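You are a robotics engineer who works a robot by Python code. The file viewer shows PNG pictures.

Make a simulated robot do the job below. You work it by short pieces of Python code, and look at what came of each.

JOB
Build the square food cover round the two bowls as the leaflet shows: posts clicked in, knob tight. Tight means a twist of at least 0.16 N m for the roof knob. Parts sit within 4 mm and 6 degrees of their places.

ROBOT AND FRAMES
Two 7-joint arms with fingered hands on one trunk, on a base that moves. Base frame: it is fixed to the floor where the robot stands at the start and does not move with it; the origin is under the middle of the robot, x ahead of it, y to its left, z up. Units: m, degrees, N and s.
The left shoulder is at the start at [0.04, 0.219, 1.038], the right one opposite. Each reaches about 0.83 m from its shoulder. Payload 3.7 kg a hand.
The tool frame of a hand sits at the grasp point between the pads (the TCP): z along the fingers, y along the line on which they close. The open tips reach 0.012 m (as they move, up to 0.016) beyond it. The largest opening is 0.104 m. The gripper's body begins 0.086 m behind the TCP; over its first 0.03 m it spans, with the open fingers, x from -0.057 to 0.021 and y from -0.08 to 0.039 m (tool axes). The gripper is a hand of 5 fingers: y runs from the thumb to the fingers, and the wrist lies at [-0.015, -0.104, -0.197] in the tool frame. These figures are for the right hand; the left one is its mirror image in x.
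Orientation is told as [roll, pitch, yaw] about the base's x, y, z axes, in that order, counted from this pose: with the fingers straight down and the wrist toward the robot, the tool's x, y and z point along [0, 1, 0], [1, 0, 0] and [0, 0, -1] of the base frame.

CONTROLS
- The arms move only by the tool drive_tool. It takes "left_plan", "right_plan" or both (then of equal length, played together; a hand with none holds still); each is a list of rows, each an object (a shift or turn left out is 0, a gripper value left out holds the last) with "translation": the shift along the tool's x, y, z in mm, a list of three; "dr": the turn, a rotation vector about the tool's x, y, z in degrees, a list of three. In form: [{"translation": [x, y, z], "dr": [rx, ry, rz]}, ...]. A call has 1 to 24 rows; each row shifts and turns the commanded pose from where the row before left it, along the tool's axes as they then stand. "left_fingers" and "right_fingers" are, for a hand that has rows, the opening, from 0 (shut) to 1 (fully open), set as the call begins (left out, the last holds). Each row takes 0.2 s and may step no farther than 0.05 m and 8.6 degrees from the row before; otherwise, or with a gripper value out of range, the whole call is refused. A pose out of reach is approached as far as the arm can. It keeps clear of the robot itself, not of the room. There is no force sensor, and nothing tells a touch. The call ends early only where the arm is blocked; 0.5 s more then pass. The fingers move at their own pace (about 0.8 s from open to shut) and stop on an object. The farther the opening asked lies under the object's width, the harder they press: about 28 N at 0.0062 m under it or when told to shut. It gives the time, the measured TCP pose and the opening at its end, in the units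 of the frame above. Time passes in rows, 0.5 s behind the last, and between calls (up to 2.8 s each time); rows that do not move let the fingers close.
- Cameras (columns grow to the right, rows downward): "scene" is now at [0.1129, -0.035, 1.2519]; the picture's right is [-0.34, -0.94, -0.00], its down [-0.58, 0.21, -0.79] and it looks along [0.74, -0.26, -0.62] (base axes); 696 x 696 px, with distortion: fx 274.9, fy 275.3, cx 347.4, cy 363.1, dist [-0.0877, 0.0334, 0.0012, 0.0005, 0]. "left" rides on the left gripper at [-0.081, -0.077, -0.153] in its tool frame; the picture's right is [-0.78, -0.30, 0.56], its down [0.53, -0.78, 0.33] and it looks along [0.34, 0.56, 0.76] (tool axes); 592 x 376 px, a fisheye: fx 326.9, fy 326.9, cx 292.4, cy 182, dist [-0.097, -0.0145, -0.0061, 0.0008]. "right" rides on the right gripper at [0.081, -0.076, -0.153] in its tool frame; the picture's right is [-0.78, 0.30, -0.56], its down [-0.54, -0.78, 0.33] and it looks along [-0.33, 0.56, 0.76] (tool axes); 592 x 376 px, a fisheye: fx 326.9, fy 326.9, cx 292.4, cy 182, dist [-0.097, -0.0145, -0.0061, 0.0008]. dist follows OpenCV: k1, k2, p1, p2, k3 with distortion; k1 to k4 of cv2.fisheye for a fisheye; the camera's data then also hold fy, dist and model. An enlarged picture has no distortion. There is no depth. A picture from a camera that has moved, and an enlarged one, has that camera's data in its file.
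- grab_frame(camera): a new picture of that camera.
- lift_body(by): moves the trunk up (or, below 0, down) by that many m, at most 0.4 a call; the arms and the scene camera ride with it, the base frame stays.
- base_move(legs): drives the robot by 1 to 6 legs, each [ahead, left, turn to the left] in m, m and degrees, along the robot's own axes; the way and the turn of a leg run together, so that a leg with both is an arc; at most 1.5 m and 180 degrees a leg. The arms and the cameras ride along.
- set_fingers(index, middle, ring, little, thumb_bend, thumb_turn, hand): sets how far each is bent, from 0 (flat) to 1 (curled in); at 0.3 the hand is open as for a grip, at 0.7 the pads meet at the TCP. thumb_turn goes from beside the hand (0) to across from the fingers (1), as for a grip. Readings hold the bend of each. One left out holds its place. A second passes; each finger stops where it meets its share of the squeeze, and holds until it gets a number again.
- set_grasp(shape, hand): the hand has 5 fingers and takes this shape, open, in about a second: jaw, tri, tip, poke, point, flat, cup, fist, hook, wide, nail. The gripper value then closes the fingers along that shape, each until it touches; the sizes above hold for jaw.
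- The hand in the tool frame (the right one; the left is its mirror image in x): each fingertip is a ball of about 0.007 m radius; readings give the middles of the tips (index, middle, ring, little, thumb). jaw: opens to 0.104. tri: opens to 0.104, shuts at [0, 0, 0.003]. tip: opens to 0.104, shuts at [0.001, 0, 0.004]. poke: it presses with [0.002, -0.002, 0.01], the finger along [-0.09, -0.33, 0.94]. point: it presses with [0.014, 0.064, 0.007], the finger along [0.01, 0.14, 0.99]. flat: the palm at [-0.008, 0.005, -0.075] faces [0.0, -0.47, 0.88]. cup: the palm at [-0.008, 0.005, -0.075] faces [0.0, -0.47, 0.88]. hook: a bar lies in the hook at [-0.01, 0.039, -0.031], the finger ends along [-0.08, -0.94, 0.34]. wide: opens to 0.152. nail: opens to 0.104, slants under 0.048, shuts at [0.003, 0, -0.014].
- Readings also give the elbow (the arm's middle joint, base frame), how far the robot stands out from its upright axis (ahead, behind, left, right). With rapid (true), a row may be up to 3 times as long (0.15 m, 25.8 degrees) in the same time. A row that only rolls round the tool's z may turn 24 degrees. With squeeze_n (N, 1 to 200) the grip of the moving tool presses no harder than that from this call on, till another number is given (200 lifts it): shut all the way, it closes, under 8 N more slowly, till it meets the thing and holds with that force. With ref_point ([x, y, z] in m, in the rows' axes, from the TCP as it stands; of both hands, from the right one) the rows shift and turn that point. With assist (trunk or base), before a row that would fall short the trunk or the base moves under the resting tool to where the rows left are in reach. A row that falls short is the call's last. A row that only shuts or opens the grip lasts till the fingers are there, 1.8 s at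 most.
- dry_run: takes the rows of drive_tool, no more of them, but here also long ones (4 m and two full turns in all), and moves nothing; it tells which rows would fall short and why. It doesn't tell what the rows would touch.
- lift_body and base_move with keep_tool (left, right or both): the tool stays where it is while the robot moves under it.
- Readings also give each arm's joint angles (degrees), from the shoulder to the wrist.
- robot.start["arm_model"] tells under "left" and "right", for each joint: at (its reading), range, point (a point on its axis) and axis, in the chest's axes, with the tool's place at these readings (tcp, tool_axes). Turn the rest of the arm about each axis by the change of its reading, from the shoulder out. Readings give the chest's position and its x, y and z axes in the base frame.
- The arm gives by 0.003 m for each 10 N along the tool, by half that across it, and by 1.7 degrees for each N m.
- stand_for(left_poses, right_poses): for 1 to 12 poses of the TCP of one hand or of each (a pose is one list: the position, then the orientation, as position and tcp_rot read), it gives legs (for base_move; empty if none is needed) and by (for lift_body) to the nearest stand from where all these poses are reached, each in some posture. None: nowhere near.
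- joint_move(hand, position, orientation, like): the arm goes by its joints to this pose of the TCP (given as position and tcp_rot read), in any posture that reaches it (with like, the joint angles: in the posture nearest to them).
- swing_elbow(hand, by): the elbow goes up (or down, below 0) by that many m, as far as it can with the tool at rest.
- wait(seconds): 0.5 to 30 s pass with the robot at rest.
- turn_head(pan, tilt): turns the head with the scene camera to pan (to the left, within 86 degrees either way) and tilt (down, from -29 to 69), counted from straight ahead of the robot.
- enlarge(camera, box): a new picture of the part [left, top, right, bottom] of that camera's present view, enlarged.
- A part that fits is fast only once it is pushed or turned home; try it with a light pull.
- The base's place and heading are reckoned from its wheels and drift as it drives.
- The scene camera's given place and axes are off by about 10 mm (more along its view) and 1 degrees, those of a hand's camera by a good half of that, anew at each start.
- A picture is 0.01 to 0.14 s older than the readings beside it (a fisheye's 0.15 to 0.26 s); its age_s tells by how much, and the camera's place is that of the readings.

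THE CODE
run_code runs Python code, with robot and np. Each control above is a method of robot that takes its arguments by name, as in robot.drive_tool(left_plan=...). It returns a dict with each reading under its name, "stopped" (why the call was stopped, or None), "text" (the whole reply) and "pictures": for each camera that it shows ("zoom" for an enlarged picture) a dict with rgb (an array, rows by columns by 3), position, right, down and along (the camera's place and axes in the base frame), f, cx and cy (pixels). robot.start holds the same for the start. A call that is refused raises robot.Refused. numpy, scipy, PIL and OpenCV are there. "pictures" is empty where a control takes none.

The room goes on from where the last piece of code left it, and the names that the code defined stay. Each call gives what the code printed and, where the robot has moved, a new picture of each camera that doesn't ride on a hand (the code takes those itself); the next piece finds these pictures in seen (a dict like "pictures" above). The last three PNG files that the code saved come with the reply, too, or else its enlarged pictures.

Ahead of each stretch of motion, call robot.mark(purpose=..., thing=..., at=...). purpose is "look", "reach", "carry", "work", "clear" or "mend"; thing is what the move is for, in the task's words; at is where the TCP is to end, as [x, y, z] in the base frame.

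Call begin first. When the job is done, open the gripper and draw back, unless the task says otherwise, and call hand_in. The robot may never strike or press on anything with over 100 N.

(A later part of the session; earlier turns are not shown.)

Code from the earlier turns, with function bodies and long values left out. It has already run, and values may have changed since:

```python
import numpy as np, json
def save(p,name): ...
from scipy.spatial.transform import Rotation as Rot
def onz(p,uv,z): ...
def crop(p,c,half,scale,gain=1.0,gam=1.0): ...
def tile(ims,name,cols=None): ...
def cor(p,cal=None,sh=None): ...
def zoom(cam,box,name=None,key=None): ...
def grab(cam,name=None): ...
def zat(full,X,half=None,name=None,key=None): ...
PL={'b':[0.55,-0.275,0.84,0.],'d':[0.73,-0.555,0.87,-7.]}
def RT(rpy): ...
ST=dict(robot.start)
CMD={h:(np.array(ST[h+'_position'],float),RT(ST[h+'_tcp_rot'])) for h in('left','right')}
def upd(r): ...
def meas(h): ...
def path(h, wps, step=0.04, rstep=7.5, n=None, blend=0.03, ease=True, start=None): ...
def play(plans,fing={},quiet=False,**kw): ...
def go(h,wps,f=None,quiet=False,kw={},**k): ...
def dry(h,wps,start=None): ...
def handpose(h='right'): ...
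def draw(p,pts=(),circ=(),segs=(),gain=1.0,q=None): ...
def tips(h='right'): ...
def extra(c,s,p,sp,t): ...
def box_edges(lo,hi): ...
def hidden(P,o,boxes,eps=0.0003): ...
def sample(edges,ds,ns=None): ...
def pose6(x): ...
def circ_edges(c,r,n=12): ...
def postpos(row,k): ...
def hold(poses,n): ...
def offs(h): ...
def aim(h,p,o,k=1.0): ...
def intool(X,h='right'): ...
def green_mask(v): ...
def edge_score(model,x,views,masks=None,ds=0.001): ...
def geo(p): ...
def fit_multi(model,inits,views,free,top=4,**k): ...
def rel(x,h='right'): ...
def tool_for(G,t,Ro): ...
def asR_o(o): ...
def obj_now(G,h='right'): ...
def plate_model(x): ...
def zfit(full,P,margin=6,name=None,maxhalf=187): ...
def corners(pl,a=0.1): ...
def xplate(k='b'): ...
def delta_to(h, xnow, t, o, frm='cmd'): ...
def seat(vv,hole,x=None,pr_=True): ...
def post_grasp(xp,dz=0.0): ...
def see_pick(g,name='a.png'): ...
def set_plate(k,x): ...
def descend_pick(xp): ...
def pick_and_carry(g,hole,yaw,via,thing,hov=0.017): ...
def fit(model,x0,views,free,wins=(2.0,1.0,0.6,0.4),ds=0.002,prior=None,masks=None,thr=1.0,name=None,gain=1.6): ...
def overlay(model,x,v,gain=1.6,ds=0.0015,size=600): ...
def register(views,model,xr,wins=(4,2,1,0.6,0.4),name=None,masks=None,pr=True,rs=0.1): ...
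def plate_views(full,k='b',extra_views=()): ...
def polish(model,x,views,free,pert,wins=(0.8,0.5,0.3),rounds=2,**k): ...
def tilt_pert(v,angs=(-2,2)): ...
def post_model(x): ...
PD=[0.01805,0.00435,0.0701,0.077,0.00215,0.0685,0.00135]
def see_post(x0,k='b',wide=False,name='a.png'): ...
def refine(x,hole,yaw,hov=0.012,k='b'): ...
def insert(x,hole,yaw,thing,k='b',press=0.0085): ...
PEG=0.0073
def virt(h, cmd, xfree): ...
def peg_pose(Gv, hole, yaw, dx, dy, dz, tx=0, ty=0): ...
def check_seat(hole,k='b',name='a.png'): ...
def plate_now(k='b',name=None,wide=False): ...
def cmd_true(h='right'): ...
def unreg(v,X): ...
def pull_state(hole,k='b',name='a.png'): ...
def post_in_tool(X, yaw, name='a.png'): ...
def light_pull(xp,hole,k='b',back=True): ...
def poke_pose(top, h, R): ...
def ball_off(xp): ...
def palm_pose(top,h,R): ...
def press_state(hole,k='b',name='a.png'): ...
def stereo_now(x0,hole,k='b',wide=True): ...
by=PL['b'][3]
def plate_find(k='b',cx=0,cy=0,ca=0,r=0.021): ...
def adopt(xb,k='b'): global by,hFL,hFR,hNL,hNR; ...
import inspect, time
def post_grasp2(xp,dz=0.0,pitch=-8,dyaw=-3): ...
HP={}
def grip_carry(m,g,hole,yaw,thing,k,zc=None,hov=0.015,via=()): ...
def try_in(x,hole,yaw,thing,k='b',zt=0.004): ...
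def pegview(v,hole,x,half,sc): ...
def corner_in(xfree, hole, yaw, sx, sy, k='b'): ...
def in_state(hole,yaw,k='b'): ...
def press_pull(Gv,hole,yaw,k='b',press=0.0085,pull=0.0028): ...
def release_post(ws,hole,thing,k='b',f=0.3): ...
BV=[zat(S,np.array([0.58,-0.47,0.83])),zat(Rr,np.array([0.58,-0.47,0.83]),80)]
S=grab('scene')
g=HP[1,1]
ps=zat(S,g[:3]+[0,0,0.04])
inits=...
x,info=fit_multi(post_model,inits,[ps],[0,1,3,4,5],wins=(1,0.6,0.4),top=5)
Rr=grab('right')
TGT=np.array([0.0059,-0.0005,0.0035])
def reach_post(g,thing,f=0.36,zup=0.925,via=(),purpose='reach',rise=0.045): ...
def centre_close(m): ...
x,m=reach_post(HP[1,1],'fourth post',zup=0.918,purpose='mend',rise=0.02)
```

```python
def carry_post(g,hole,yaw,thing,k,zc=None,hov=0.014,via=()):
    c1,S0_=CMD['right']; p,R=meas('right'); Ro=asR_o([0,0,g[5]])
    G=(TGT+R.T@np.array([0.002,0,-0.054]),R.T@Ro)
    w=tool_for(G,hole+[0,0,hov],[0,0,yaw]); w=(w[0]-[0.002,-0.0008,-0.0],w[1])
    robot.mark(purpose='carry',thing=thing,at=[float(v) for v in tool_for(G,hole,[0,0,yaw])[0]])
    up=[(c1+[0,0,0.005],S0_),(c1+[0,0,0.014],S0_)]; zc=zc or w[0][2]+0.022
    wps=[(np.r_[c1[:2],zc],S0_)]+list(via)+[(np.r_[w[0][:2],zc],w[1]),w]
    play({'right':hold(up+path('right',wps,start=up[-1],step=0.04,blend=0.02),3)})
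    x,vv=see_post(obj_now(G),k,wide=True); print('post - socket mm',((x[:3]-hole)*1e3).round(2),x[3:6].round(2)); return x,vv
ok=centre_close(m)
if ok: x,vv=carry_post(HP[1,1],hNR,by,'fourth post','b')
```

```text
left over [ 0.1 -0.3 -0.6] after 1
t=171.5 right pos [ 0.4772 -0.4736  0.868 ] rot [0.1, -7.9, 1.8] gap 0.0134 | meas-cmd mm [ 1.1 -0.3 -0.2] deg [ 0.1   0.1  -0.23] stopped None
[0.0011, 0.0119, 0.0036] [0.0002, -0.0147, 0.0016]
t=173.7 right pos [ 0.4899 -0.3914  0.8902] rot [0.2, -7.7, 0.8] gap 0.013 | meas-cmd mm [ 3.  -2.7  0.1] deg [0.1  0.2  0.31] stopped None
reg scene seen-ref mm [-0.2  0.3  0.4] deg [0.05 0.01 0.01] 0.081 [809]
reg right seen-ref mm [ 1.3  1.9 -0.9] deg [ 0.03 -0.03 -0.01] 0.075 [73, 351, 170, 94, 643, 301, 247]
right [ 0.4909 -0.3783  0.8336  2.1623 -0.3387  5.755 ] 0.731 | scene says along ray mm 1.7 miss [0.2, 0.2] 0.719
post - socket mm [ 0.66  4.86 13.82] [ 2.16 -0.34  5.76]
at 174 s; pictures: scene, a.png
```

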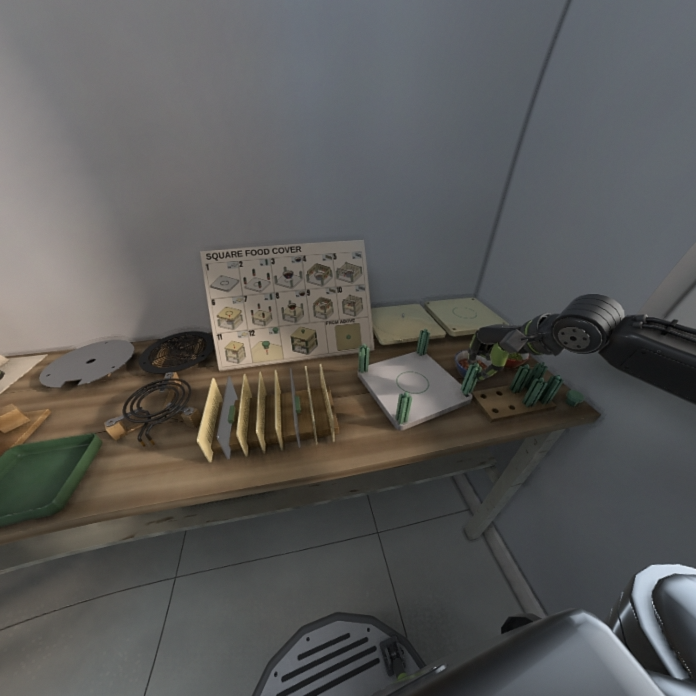

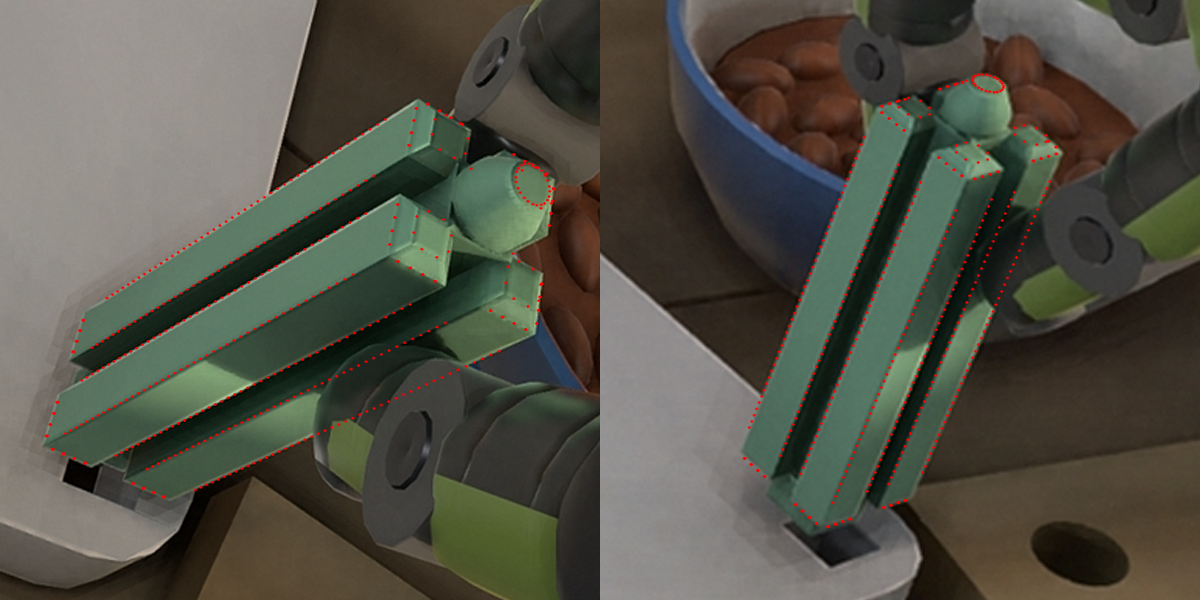

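```python
TT=2.3
def peg_end(x,hole,yaw):
    Ro,t=pose6(x); e=asR_o([0,0,yaw]).T@(t-Ro@[0,0,PEG]-hole); a=asR_o([0,0,yaw]).T@Ro[:,2]
    print('peg end mm',(e*1e3).round(2),'lean deg',np.degrees(a[:2]).round(2),'yaw off',round(x[5]-yaw,2)); return e
def pre_in(x,hole,yaw,k,sx=-1,sy=-1):
    Gv=virt('right',CMD['right'],x); w=peg_pose(Gv,hole,yaw,-sx*0.001,-sy*0.001,0.003,sx*TT,sy*TT)
    play({'right':hold(path('right',[w],step=0.006,rstep=2.5),2)})
    Ro=w[1]@Gv[1]; x0=np.r_[w[0]+w[1]@Gv[0],Rot.from_matrix(Ro).as_euler('xyz',degrees=True)]
    x,vv=see_post(x0,k,wide=True); peg_end(x,hole,yaw); return x,vv
def slide_in(x,hole,yaw,thing,k='b',sx=-1,sy=-1):
    Gv=virt('right',CMD['right'],x); mm=1e-3; t=TT; o0=offs('right')[0].copy()
    robot.mark(purpose='work',thing=thing,at=[float(v) for v in peg_pose(Gv,hole,yaw,0,0,-PEG)[0]])
    seq=[(-1.0,0.8,t),(-1.0,-1.0,t),(0.2,-1.4,t),(1.3,-1.6,t),(1.2,-2.2,t*0.7),(0.5,-3.2,t*0.3),(0.1,-4.5,0)]
    play({'right':[peg_pose(Gv,hole,yaw,sx*a*mm,sy*a*mm,dz*mm,sx*tt,sy*tt) for a,dz,tt in seq]})
    give=offs('right')[0]-o0; print('give',(give*1e3).round(1)); return Gv,give[2]
x,vv=pre_in(x,hNR,by,'b')
```

```text
t=174.9 right pos [ 0.488  -0.3942  0.8854] rot [0.5, -9.6, 0.6] gap 0.013 | meas-cmd mm [ 3.1 -1.1 -0.9] deg [0.08 0.24 0.16] stopped None
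reg scene seen-ref mm [-0.3  0.2  0.4] deg [ 0.05  0.01 -0.  ] 0.078 [799]
reg right seen-ref mm [1.2 0.3 0.8] deg [-0.02 -0.08  0.06] 0.08 [84, 366, 176, 100, 643, 331, 261]
right [ 0.4905 -0.3811  0.8298  2.5646 -2.0332  4.0348] 0.703 | scene says along ray mm 0.7 miss [0.1, 0.1] 0.709
peg end mm [0.47 2.63 3.37] lean deg [-2.11 -2.5 ] yaw off -1.71
at 175 s; pictures: scene, a.png
```

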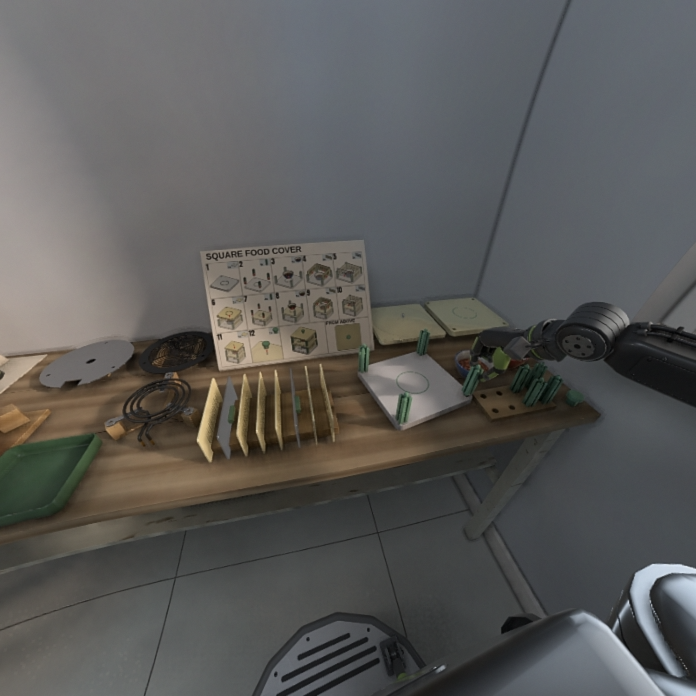

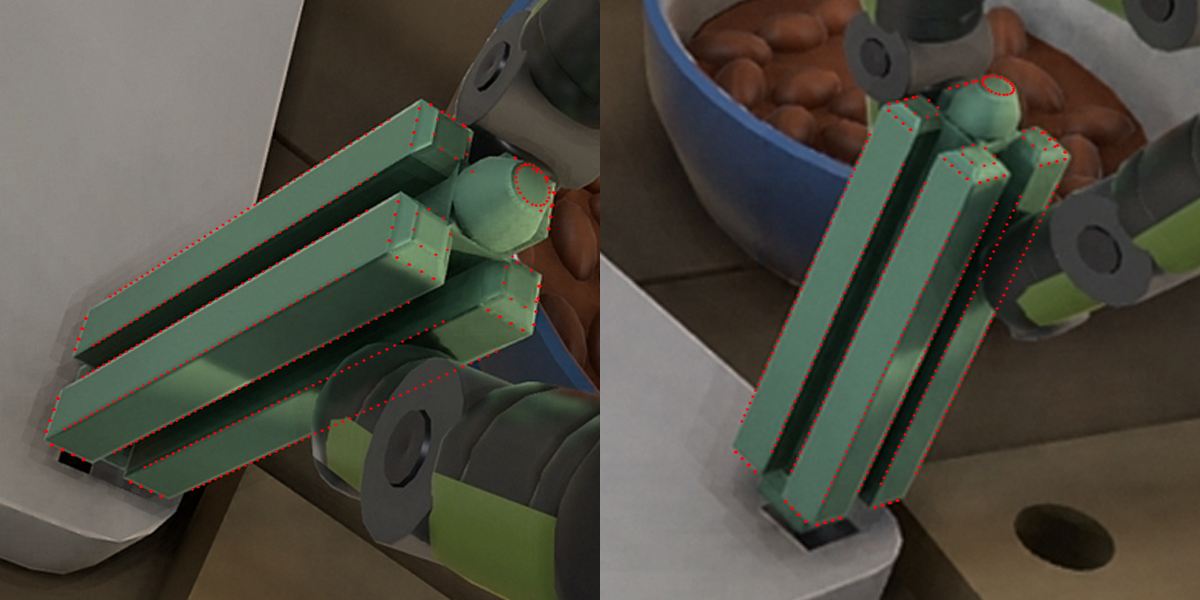

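```python
Gv,give=slide_in(x,hNR,by,'fourth post'); y,hp=in_state(hNR,by)
```

```text
t=176.6 right pos [ 0.4897 -0.394   0.8778] rot [-2.1, -7.8, 2.6] gap 0.013 | meas-cmd mm [ 2.7 -1.1 -1.3] deg [0.18 0.17 0.09] stopped None
give [-0.4  0.  -0.4]
plate moved [-0.2  0.3  0.4] [0.05 0.01 0.01] 0.086
post-socket [0.1  0.09 0.48] [3.53 2.47 3.83] 0.688
at 177 s; pictures: scene, a.png
```

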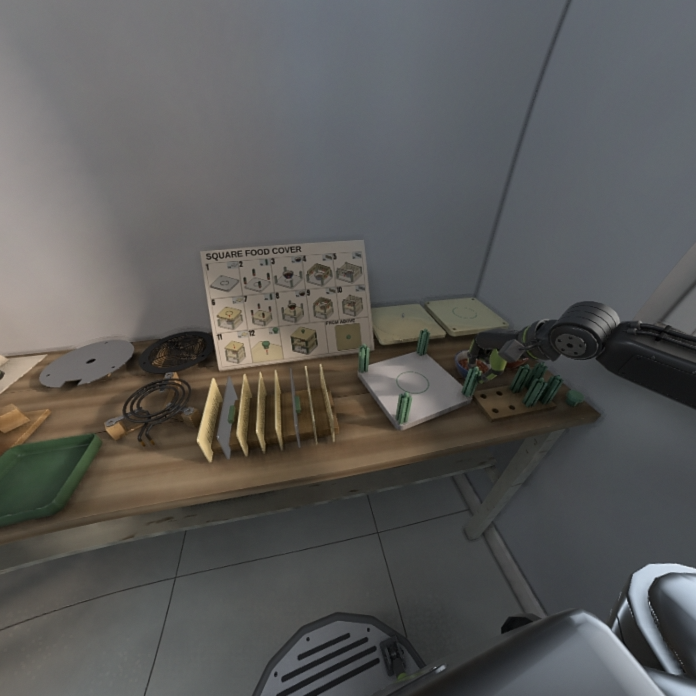

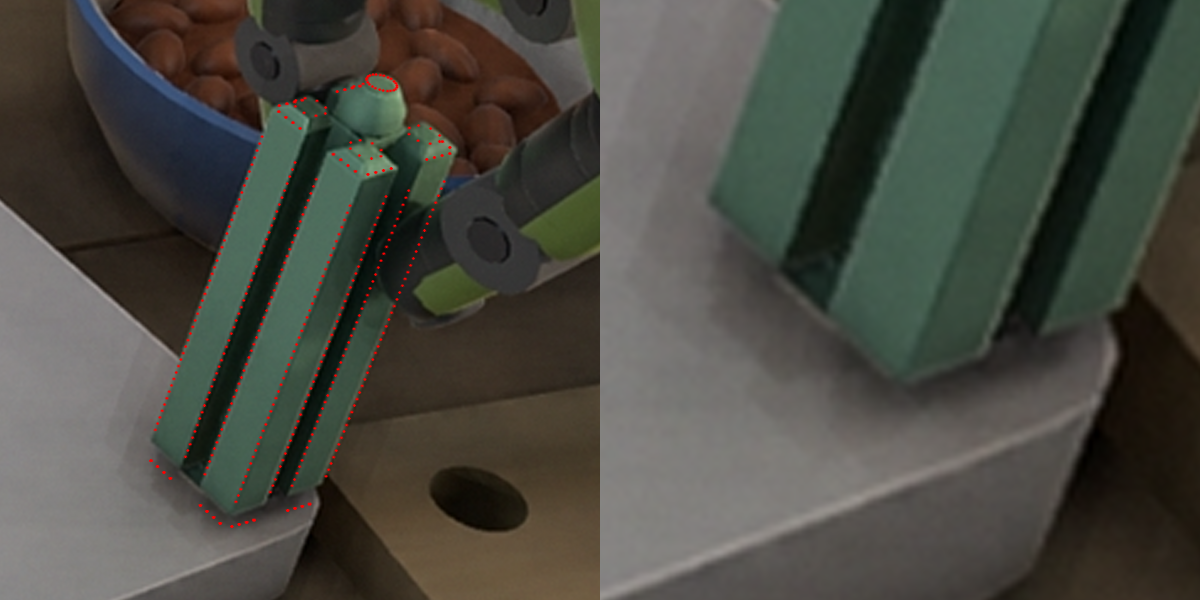

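```python
x,vv=see_post(list(hNR+[0,0,0.003])+[0,0,by],'b',name='c.png'); peg_end(x,hNR,by)
xv=x.copy(); xv[:2]=hNR[:2]; 
if np.abs(x[3:5]).max()<2.5 and 0.001<x[2]-hNR[2]<0.005:
    Gv=virt('right',CMD['right'],xv); ws=press_pull(Gv,hNR,by)
```

```text
reg scene seen-ref mm [-0.3  0.3  0.4] deg [0.06 0.02 0.  ] 0.08 [804]
reg right seen-ref mm [ 2.2  1.5 -3. ] deg [-0.29  0.41  0.11] 0.083 [74, 371, 170, 93, 596, 316, 249]
right [ 0.4905 -0.384   0.8236  1.2395 -1.2393  4.6486] 0.747 | scene says along ray mm 7.7 miss [0.2, 0.2] 0.459
peg end mm [ 1.29 -1.36 -5.12] lean deg [-1.26 -1.22] yaw off -1.1
t=177.7 right pos [ 0.4902 -0.3933  0.8734] rot [-3.8, -7.1, 3.7] gap 0.0125 | meas-cmd mm [ 2.7 -2.   4.7] deg [-0.19 -0.35 -0.12] stopped None
give [-0.  -0.9  6. ]
plate moved [-0.3  0.3  0.5] [0.06 0.02 0.02] 0.079
scene off mm [0.02 0.02 0.01] [-0.07  0.06  5.06] 0.754
t=178.6 right pos [ 0.4904 -0.3931  0.8789] rot [-3.7, -6.5, 3.8] gap 0.0126 | meas-cmd mm [ 2.1 -1.5 -1.1] deg [-0.13  0.26 -0.  ] stopped None
plate [-0.4  0.7  1.7] [-0.39  0.36 -0.  ] 0.073 socket moved [-0.4  0.7  2.8]
post-socket [0.08 0.06 0.08] [-0.61  0.38  5.16] 0.747
at 179 s; pictures: scene, c.png, b.png, a.png
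```

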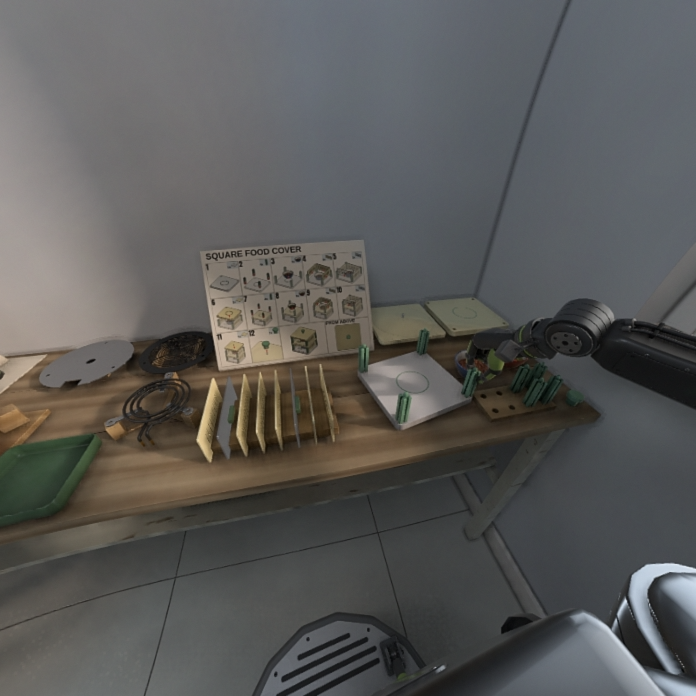

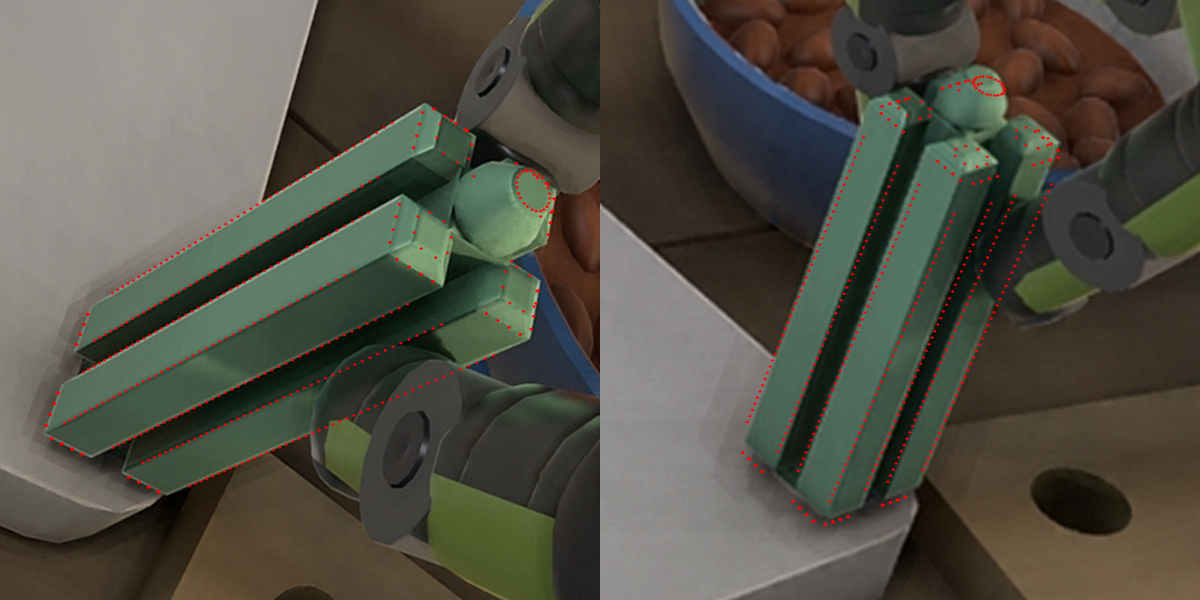

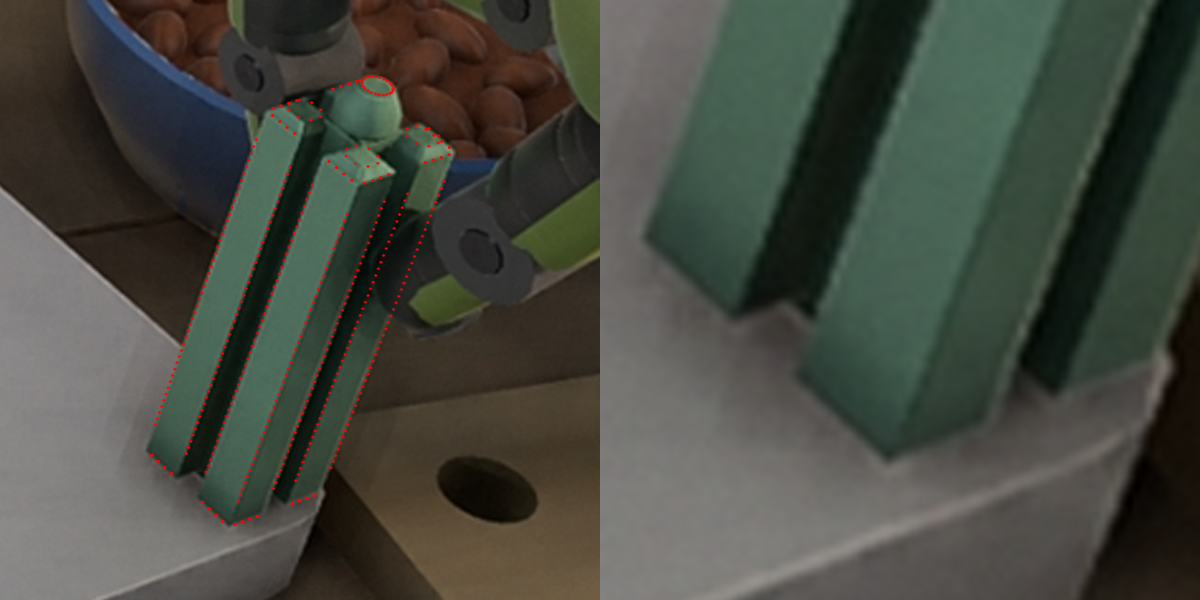

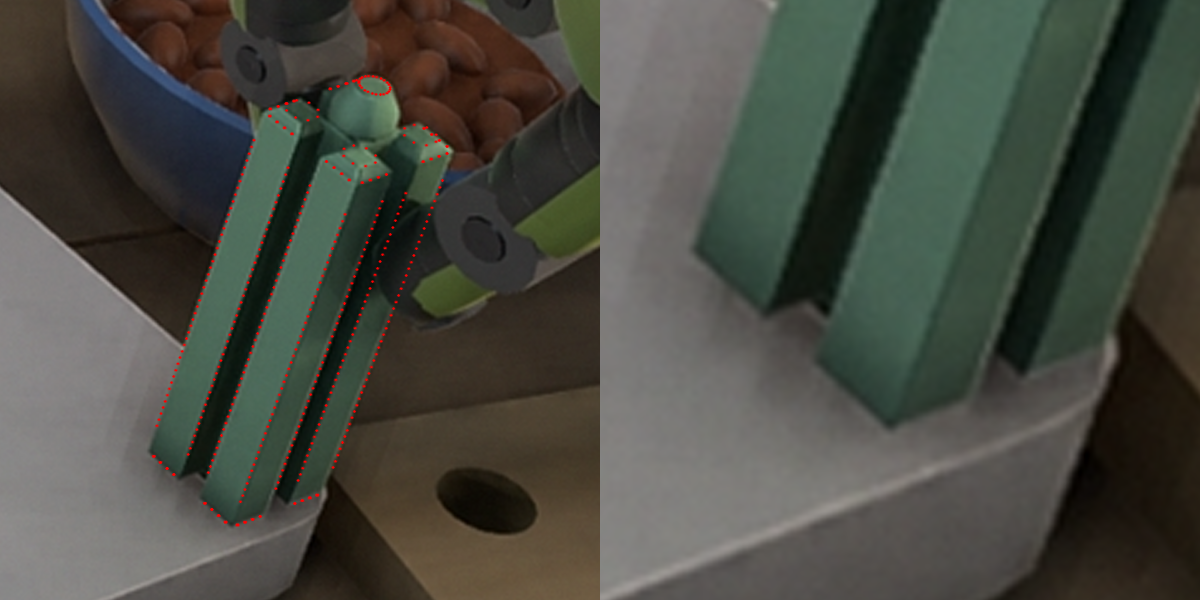

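```python
xb=release_post(ws,hNR,'fourth post'); adopt(xb)
def rim_model(x):
    # origin: middle of the rim's top; 6 outer radius, 7 inner radius
    return (*pose6(x),circ_edges((0,0,0),x[6],48)+circ_edges((0,0,0),x[7],48),[])
# first guess from hand-picked rim points
from scipy.optimize import least_squares
pk=[[(233,330),(310,286),(420,315),(479,380),(420,428),(290,400)],[(784-696,270),(900-696,151),(1080-696,245),(1167-696,410),(1040-696,526),(850-696,420)]]
def f(y):
    o=[]
    for v,pp in zip(BV,pk):
        for u in pp: X=onz(cor(v),u,y[2]); o.append(np.hypot(X[0]-y[0],X[1]-y[1])-y[3])
    return o
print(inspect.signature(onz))
so=least_squares(f,[0.58,-0.47,0.85,0.048]); print(so.x,np.round(so.fun,4))
xB,info=fit(rim_model,np.r_[so.x[:3],0,0,0,so.x[3],so.x[3]-0.0025],BV,[0,1,2,6,7],wins=(1.0,0.6,0.4),name='b.png'); print(xB,info)
```

```text
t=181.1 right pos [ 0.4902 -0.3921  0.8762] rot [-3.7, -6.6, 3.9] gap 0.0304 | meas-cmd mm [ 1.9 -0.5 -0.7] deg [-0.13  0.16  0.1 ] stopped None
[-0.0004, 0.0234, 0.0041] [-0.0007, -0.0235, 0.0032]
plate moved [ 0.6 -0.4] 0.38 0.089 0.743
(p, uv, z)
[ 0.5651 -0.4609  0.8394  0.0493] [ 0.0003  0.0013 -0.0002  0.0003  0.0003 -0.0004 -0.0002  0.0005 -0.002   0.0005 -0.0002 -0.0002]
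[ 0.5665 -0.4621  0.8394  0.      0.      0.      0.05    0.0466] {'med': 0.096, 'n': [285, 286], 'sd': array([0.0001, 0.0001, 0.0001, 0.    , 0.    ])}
at 181 s; pictures: scene, a.png, b.png
```

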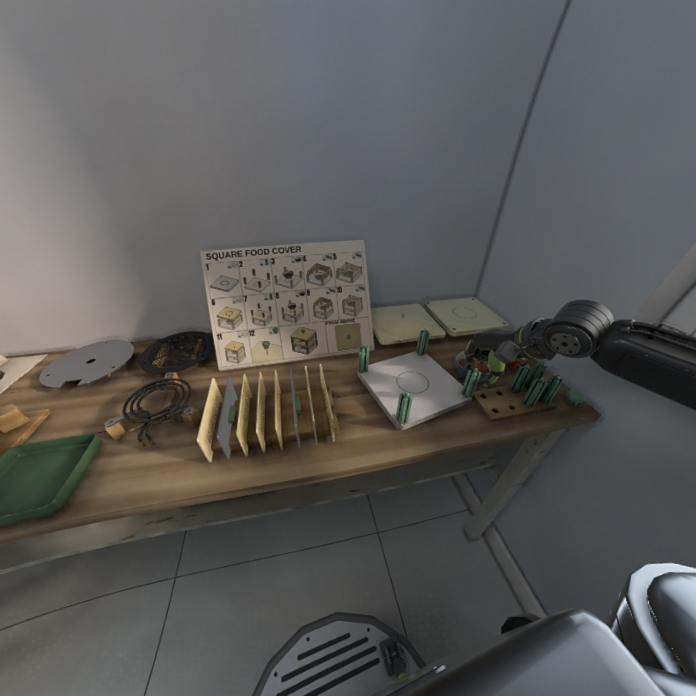

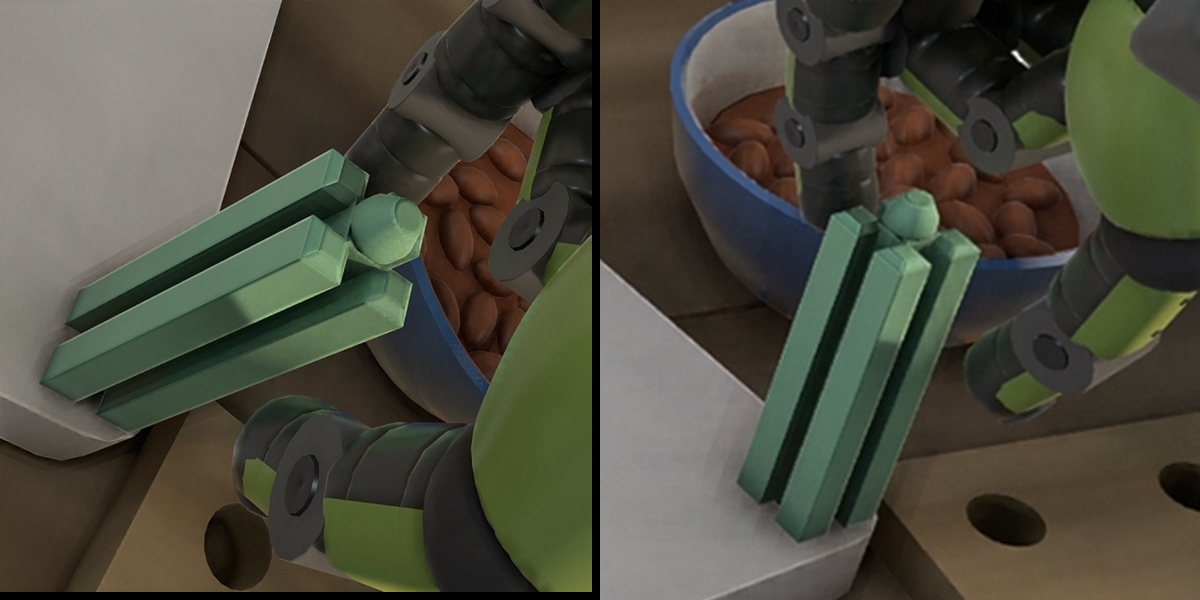

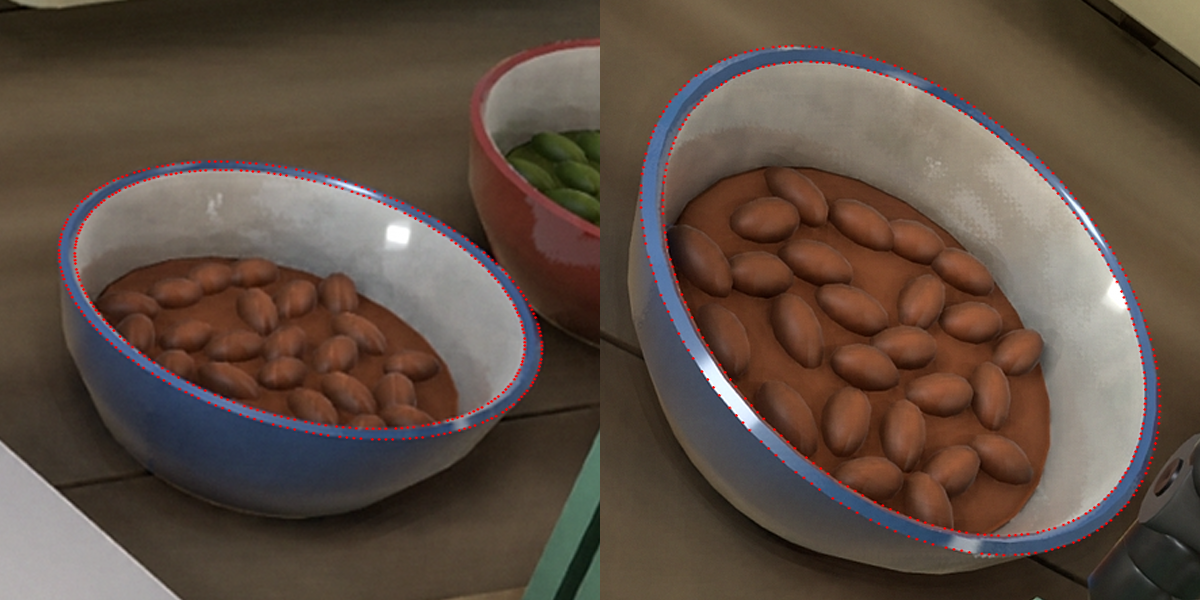

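```python
xBlue=xB.copy(); byaw=0.0
Rg=RT([0,0,byaw]); gB=xB[:3]+[0,0,-0.012]-Rg@np.array([-0.0015,0.0,0.003])
robot.mark(purpose='reach',thing='blue bowl',at=[float(v) for v in gB])
c0,S0_=CMD['right']
r=dry('right',[(c0+[0,0,0.05],S0_),(np.r_[gB[:2],0.925],Rg),(gB,Rg),(gB+[0,0,0.11],Rg),(np.r_[PL['b'][:2],0.94],Rg),(np.r_[PL['b'][:2],0.845],Rg)])
go('right',[(c0+[0,0,0.05],S0_),(np.r_[gB[:2]-[0.002,-0.001],0.922],Rg)],f=0.36,kw={'squeeze_n':15},blend=0.02)
upd(robot.set_grasp(shape='wide',hand='right')); print(ST['right_fingertips'],ST['right_finger_gap'])
xb=plate_now(); adopt(xb); Rr=grab('right','b.png')
```

```text
every row is in reach
right fingertips at the last pose, as now bent (base frame): [[0.594, -0.289, 0.841], [0.567, -0.298, 0.893], [0.565, -0.314, 0.901], [0.564, -0.326, 0.908], [0.547, -0.289, 0.842]]
t=182.8 right pos [ 0.5684 -0.46    0.9209] rot [0.1, 0.0, 0.0] gap 0.0354 | meas-cmd mm [ 3.9 -0.4 -1.1] deg [ 0.1 -0.   0. ] stopped None
[[0.0052, 0.0814, -0.0139], [-0.0111, 0.0771, -0.0107], [-0.0299, 0.0747, -0.0119], [-0.046, 0.0668, -0.0265], [-0.0003, -0.0818, -0.0138]] 0.1489
plate moved [0. 0.] -0.01 0.108 0.752
at 184 s; pictures: scene, b.png
```

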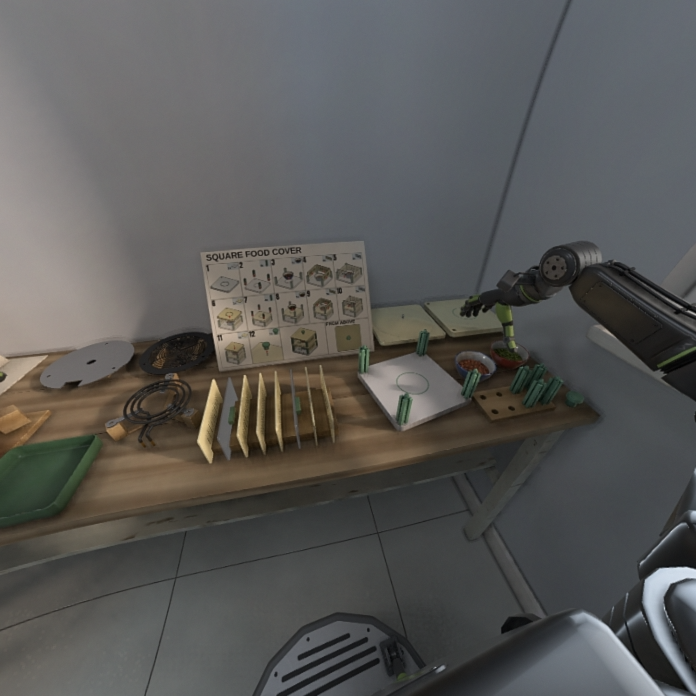

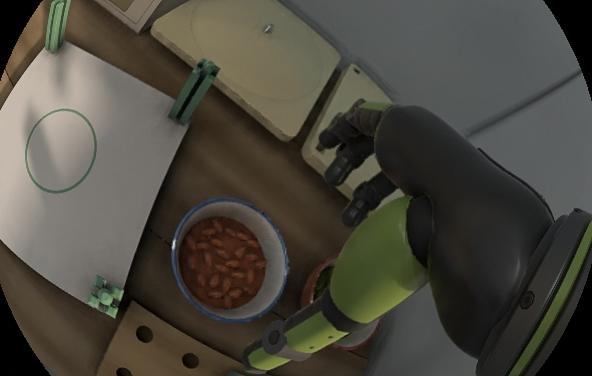

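```python
S=grab('scene'); Rr=grab('right')
pb=zat(Rr,xBlue[:3],75); x1,info=fit(rim_model,xBlue,[pb],[0,1,2],wins=(3,1.5,0.6,0.4)); print('bowl by hand cam',x1[:3],((x1[:3]-xBlue[:3])*1e3).round(1),info['med'])
register(plate_views(S,'b'),plate_model,xplate('b')); register(plate_views(Rr,'b'),plate_model,xplate('b'))
pb2=zat(S,xBlue[:3]); x2,info=fit(rim_model,xBlue,[pb,pb2],[0,1,2,6,7],wins=(2,1,0.6,0.4)); print('bowl stereo',x2,info['med'])
RV=[zat(S,np.array([0.585,-0.58,0.84]))]
ROOFV=[zoom('right',[140,0,350,210]),zat(S,np.array([0.81,-0.385,0.845]))]
tile([RV[0]['rgb'],np.clip(ROOFV[0]['rgb']*1.5,0,255).astype(np.uint8)],'a.png'); save(ROOFV[1],'b.png')
```

```text
bowl by hand cam [ 0.568  -0.4629  0.835 ] [ 1.5 -0.8 -4.4] 0.165
reg scene seen-ref mm [-0.3  0.3  0.4] deg [0.06 0.01 0.01] 0.081 [801]
reg right seen-ref mm [ 1.4  2.8 -0.6] deg [0.01 0.04 0.12] 0.071 [307, 124, 144, 461, 228, 177]
bowl stereo [ 0.5663 -0.4618  0.8397  0.      0.      0.      0.0498  0.0464] 0.092
at 184 s; pictures: a.png, b.png
```

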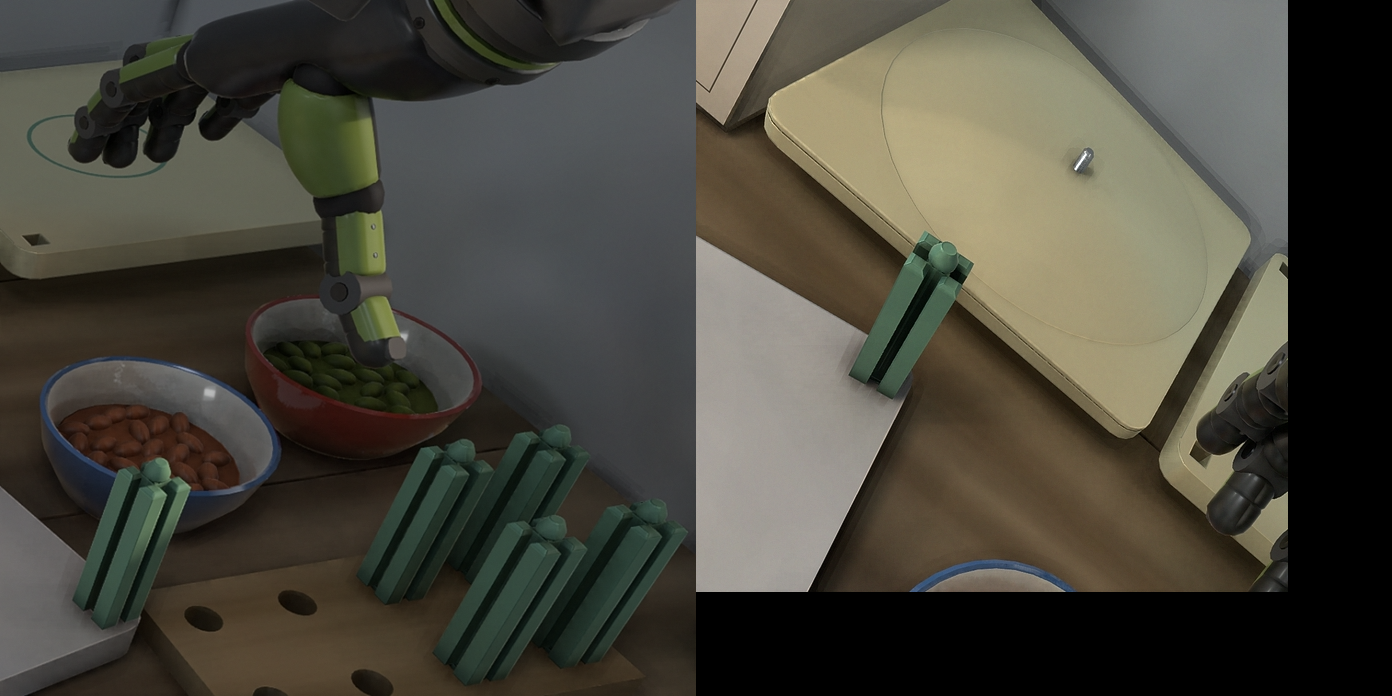

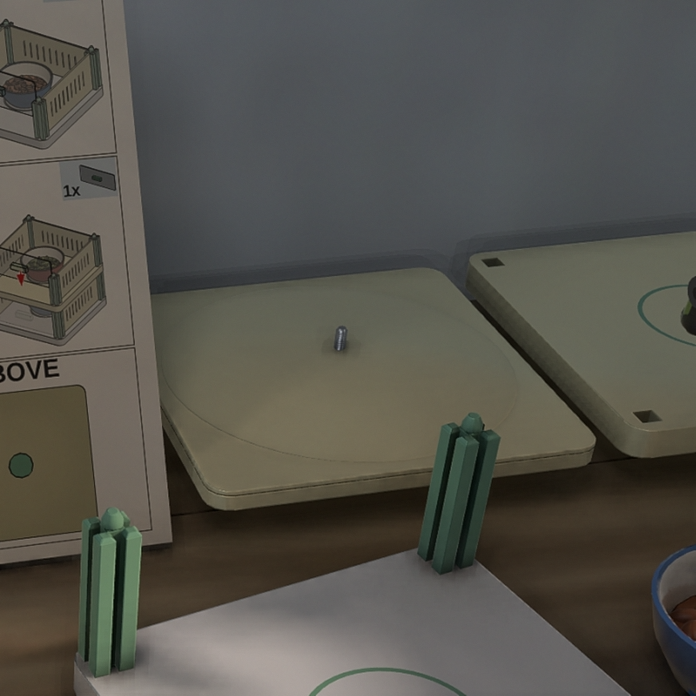

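```python
tg=gB+[0.0012,0.002,-0.0005]; w=aim('right',tg,Rg,0.8)
play({'right':hold(path('right',[w],step=0.03),2)},{'right':0.82},squeeze_n=10)
print(ST['right_fingertips']); print('bowl centre in tool',(intool(xBlue[:3]+[0.0012,0.002,-0.0005])*1e3).round(1))
S=grab('scene'); Rr=grab('right'); tile([crop(zat(Rr,xBlue[:3],130),(296,296),296,1.0,1.4),crop(zat(S,xBlue[:3]),(348,348),300,1,1.6)],'a.png')
```

```text
t=185.4 right pos [ 0.5695 -0.4593  0.8328] rot [0.0, 0.1, 0.0] gap 0.1223 | meas-cmd mm [ 4.4 -0.6  1.7] deg [-0.    0.18  0.  ] stopped None
[[0.0059, 0.069, -0.0026], [-0.0111, 0.0703, -0.002], [-0.0275, 0.0696, -0.0061], [-0.0433, 0.0668, -0.0261], [0.0001, -0.0686, -0.0043]]
bowl centre in tool [-0.8 -1.8 -6.1]
at 185 s; pictures: scene, a.png
```

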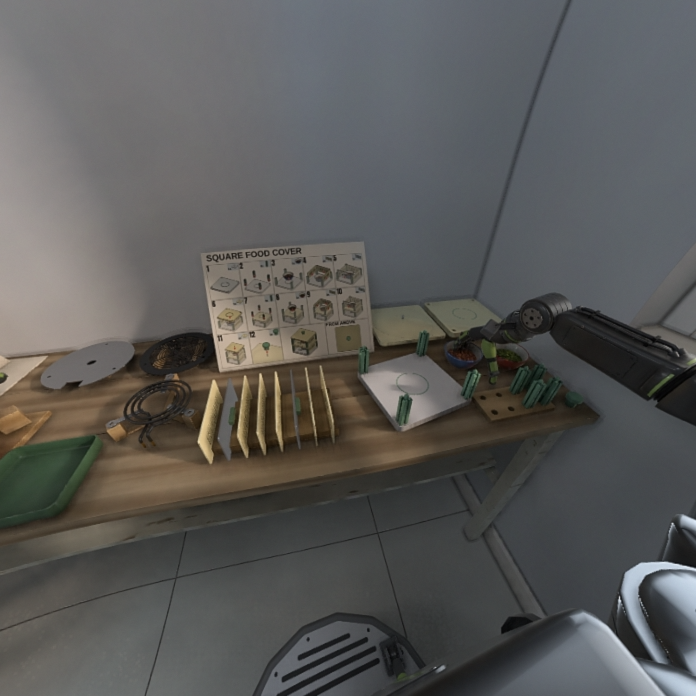

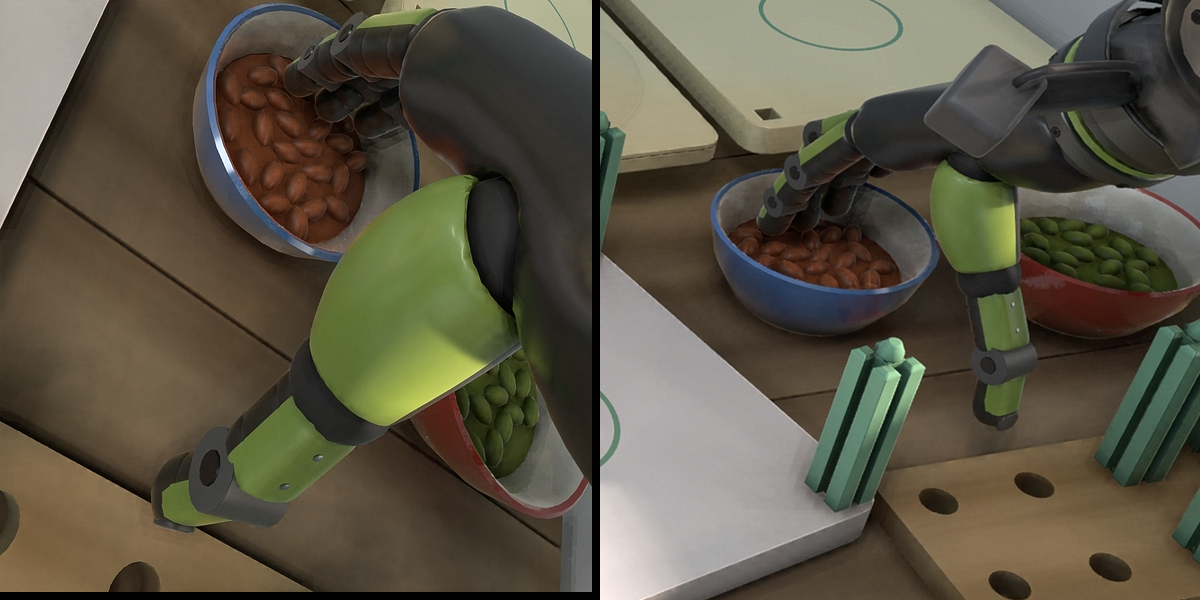

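```python
register(plate_views(S,'b'),plate_model,xplate('b'))
V=[zat(S,xBlue[:3]+[0.04,0,0]),zat(Rr,xBlue[:3]+[0.04,0,0],100)]
inits=[xBlue+np.r_[dx,dy,np.zeros(6)] for dx in np.arange(0.01,0.08,0.002) for dy in np.arange(-0.02,0.021,0.002)]
x1,info=fit_multi(rim_model,inits,V[:1],[0,1],wins=(1.5,0.6,0.4),top=3); print(x1,info)
x2,info=fit(rim_model,x1,V,range(5),wins=(3,1.5,0.6,0.4)); print(x2,info)
tp=tips(); print(tp)
tile([draw(V[0],[],[(t,.007) for t in tp],gain=1.7),draw(V[1],[],[(t,.007) for t in tp],gain=1.5)],'a.png'); tile([overlay(rim_model,x2,v) for v in V],'b.png')
print({k:v for k,v in ST.items() if 'right' in k}); print(ST['text'])
```

```text
reg scene seen-ref mm [-0.3  0.2  0.4] deg [ 0.06  0.01 -0.  ] 0.074 [797]
[ 0.6221 -0.4678  0.8394  0.      0.      0.      0.05    0.0466] {'med': 0.107, 'n': [275], 'sd': array([0., 0.]), 'score': 0.822}
[ 0.6228 -0.4686  0.8388 -0.054  -0.112   0.      0.05    0.0466] {'med': 0.159, 'n': [275, 113], 'sd': array([0.0001, 0.0001, 0.0001, 0.0534, 0.0553])}
[[ 0.6385 -0.4534  0.8353]
 [ 0.6398 -0.4704  0.8347]
 [ 0.6391 -0.4868  0.8388]
 [ 0.6363 -0.5026  0.8588]
 [ 0.5009 -0.4592  0.8372]]
{'right_position': [0.5695, -0.4593, 0.8328], 'right_tcp_rot': [0.0, 0.1, 0.0], 'right_finger_gap': 0.1223, 'right_shape': 'wide', 'right_bend': [0.24, 0.24, 0.23, 0.18, 0.0, 0.99], 'right_fingertips': [[0.0059, 0.069, -0.0026], [-0.0111, 0.0703, -0.002], [-0.0275, 0.0696, -0.0061], [-0.0433, 0.0668, -0.0261], [0.0001, -0.0686, -0.0043]], 'right_joint angles': [70.6, 78.6, -68.5, 85.7, 81.4, -55.3, 7.7], 'right_elbow': [0.1725, -0.4837, 1.0188], "right joints allow a turn about the tool's z of": [150.0, -80.0]}
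clock: 185.4
left_position: [0.4607, 0.3619, 1.0498]
left_tcp_rot: [-0.3, -0.1, -15.0]
left_finger_gap: 0.1039
left_shape: jaw
left_bend: [0.3, 0.3, 0.3, 0.3, 0.3, 0.97]
left_fingertips: [[-0.0058, 0.0582, 0.003], [0.011, 0.0589, 0.0042], [0.0279, 0.0601, 0.0005], [0.0435, 0.0569, -0.0193], [0.0002, -0.0597, 0.0023]]
left_joint angles: [90.7, 72.4, -46.8, 113.1, 91.6, -96.7, 25.5]
left_elbow: [0.2008, 0.5568, 1.0547]
right_position: [0.5695, -0.4593, 0.8328]
right_tcp_rot: [0.0, 0.1, 0.0]
right_finger_gap: 0.1223
right_shape: wide
right_bend: [0.24, 0.24, 0.23, 0.18, 0.0, 0.99]
right_fingertips: [[0.0059, 0.069, -0.0026], [-0.0111, 0.0703, -0.002], [-0.0275, 0.0696, -0.0061], [-0.0433, 0.0668, -0.0261], [0.0001, -0.0686, -0.0043]]
right_joint angles: [70.6, 78.6, -68.5, 85.7, 81.4, -55.3, 7.7]
right_elbow: [0.1725, -0.4837, 1.0188]
right joints allow a turn about the tool's z of: [150.0, -80.0]
trunk travel left (down, up): [-0.273, 0.198]
robot x, y, heading: [0.051, 0.0391, -0.0]
stands out: [0.602, 0.408, 0.59, 0.584]
chest position: [0.0536, 0.0401, 1.0396]
chest axes: [[1.0, -0.0004, -0.0007], [0.0004, 1.0, 0.0005], [0.0007, -0.0005, 1.0]]
head pan, tilt: [-19.6, 38.2]
at 185 s; pictures: a.png, b.png
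```

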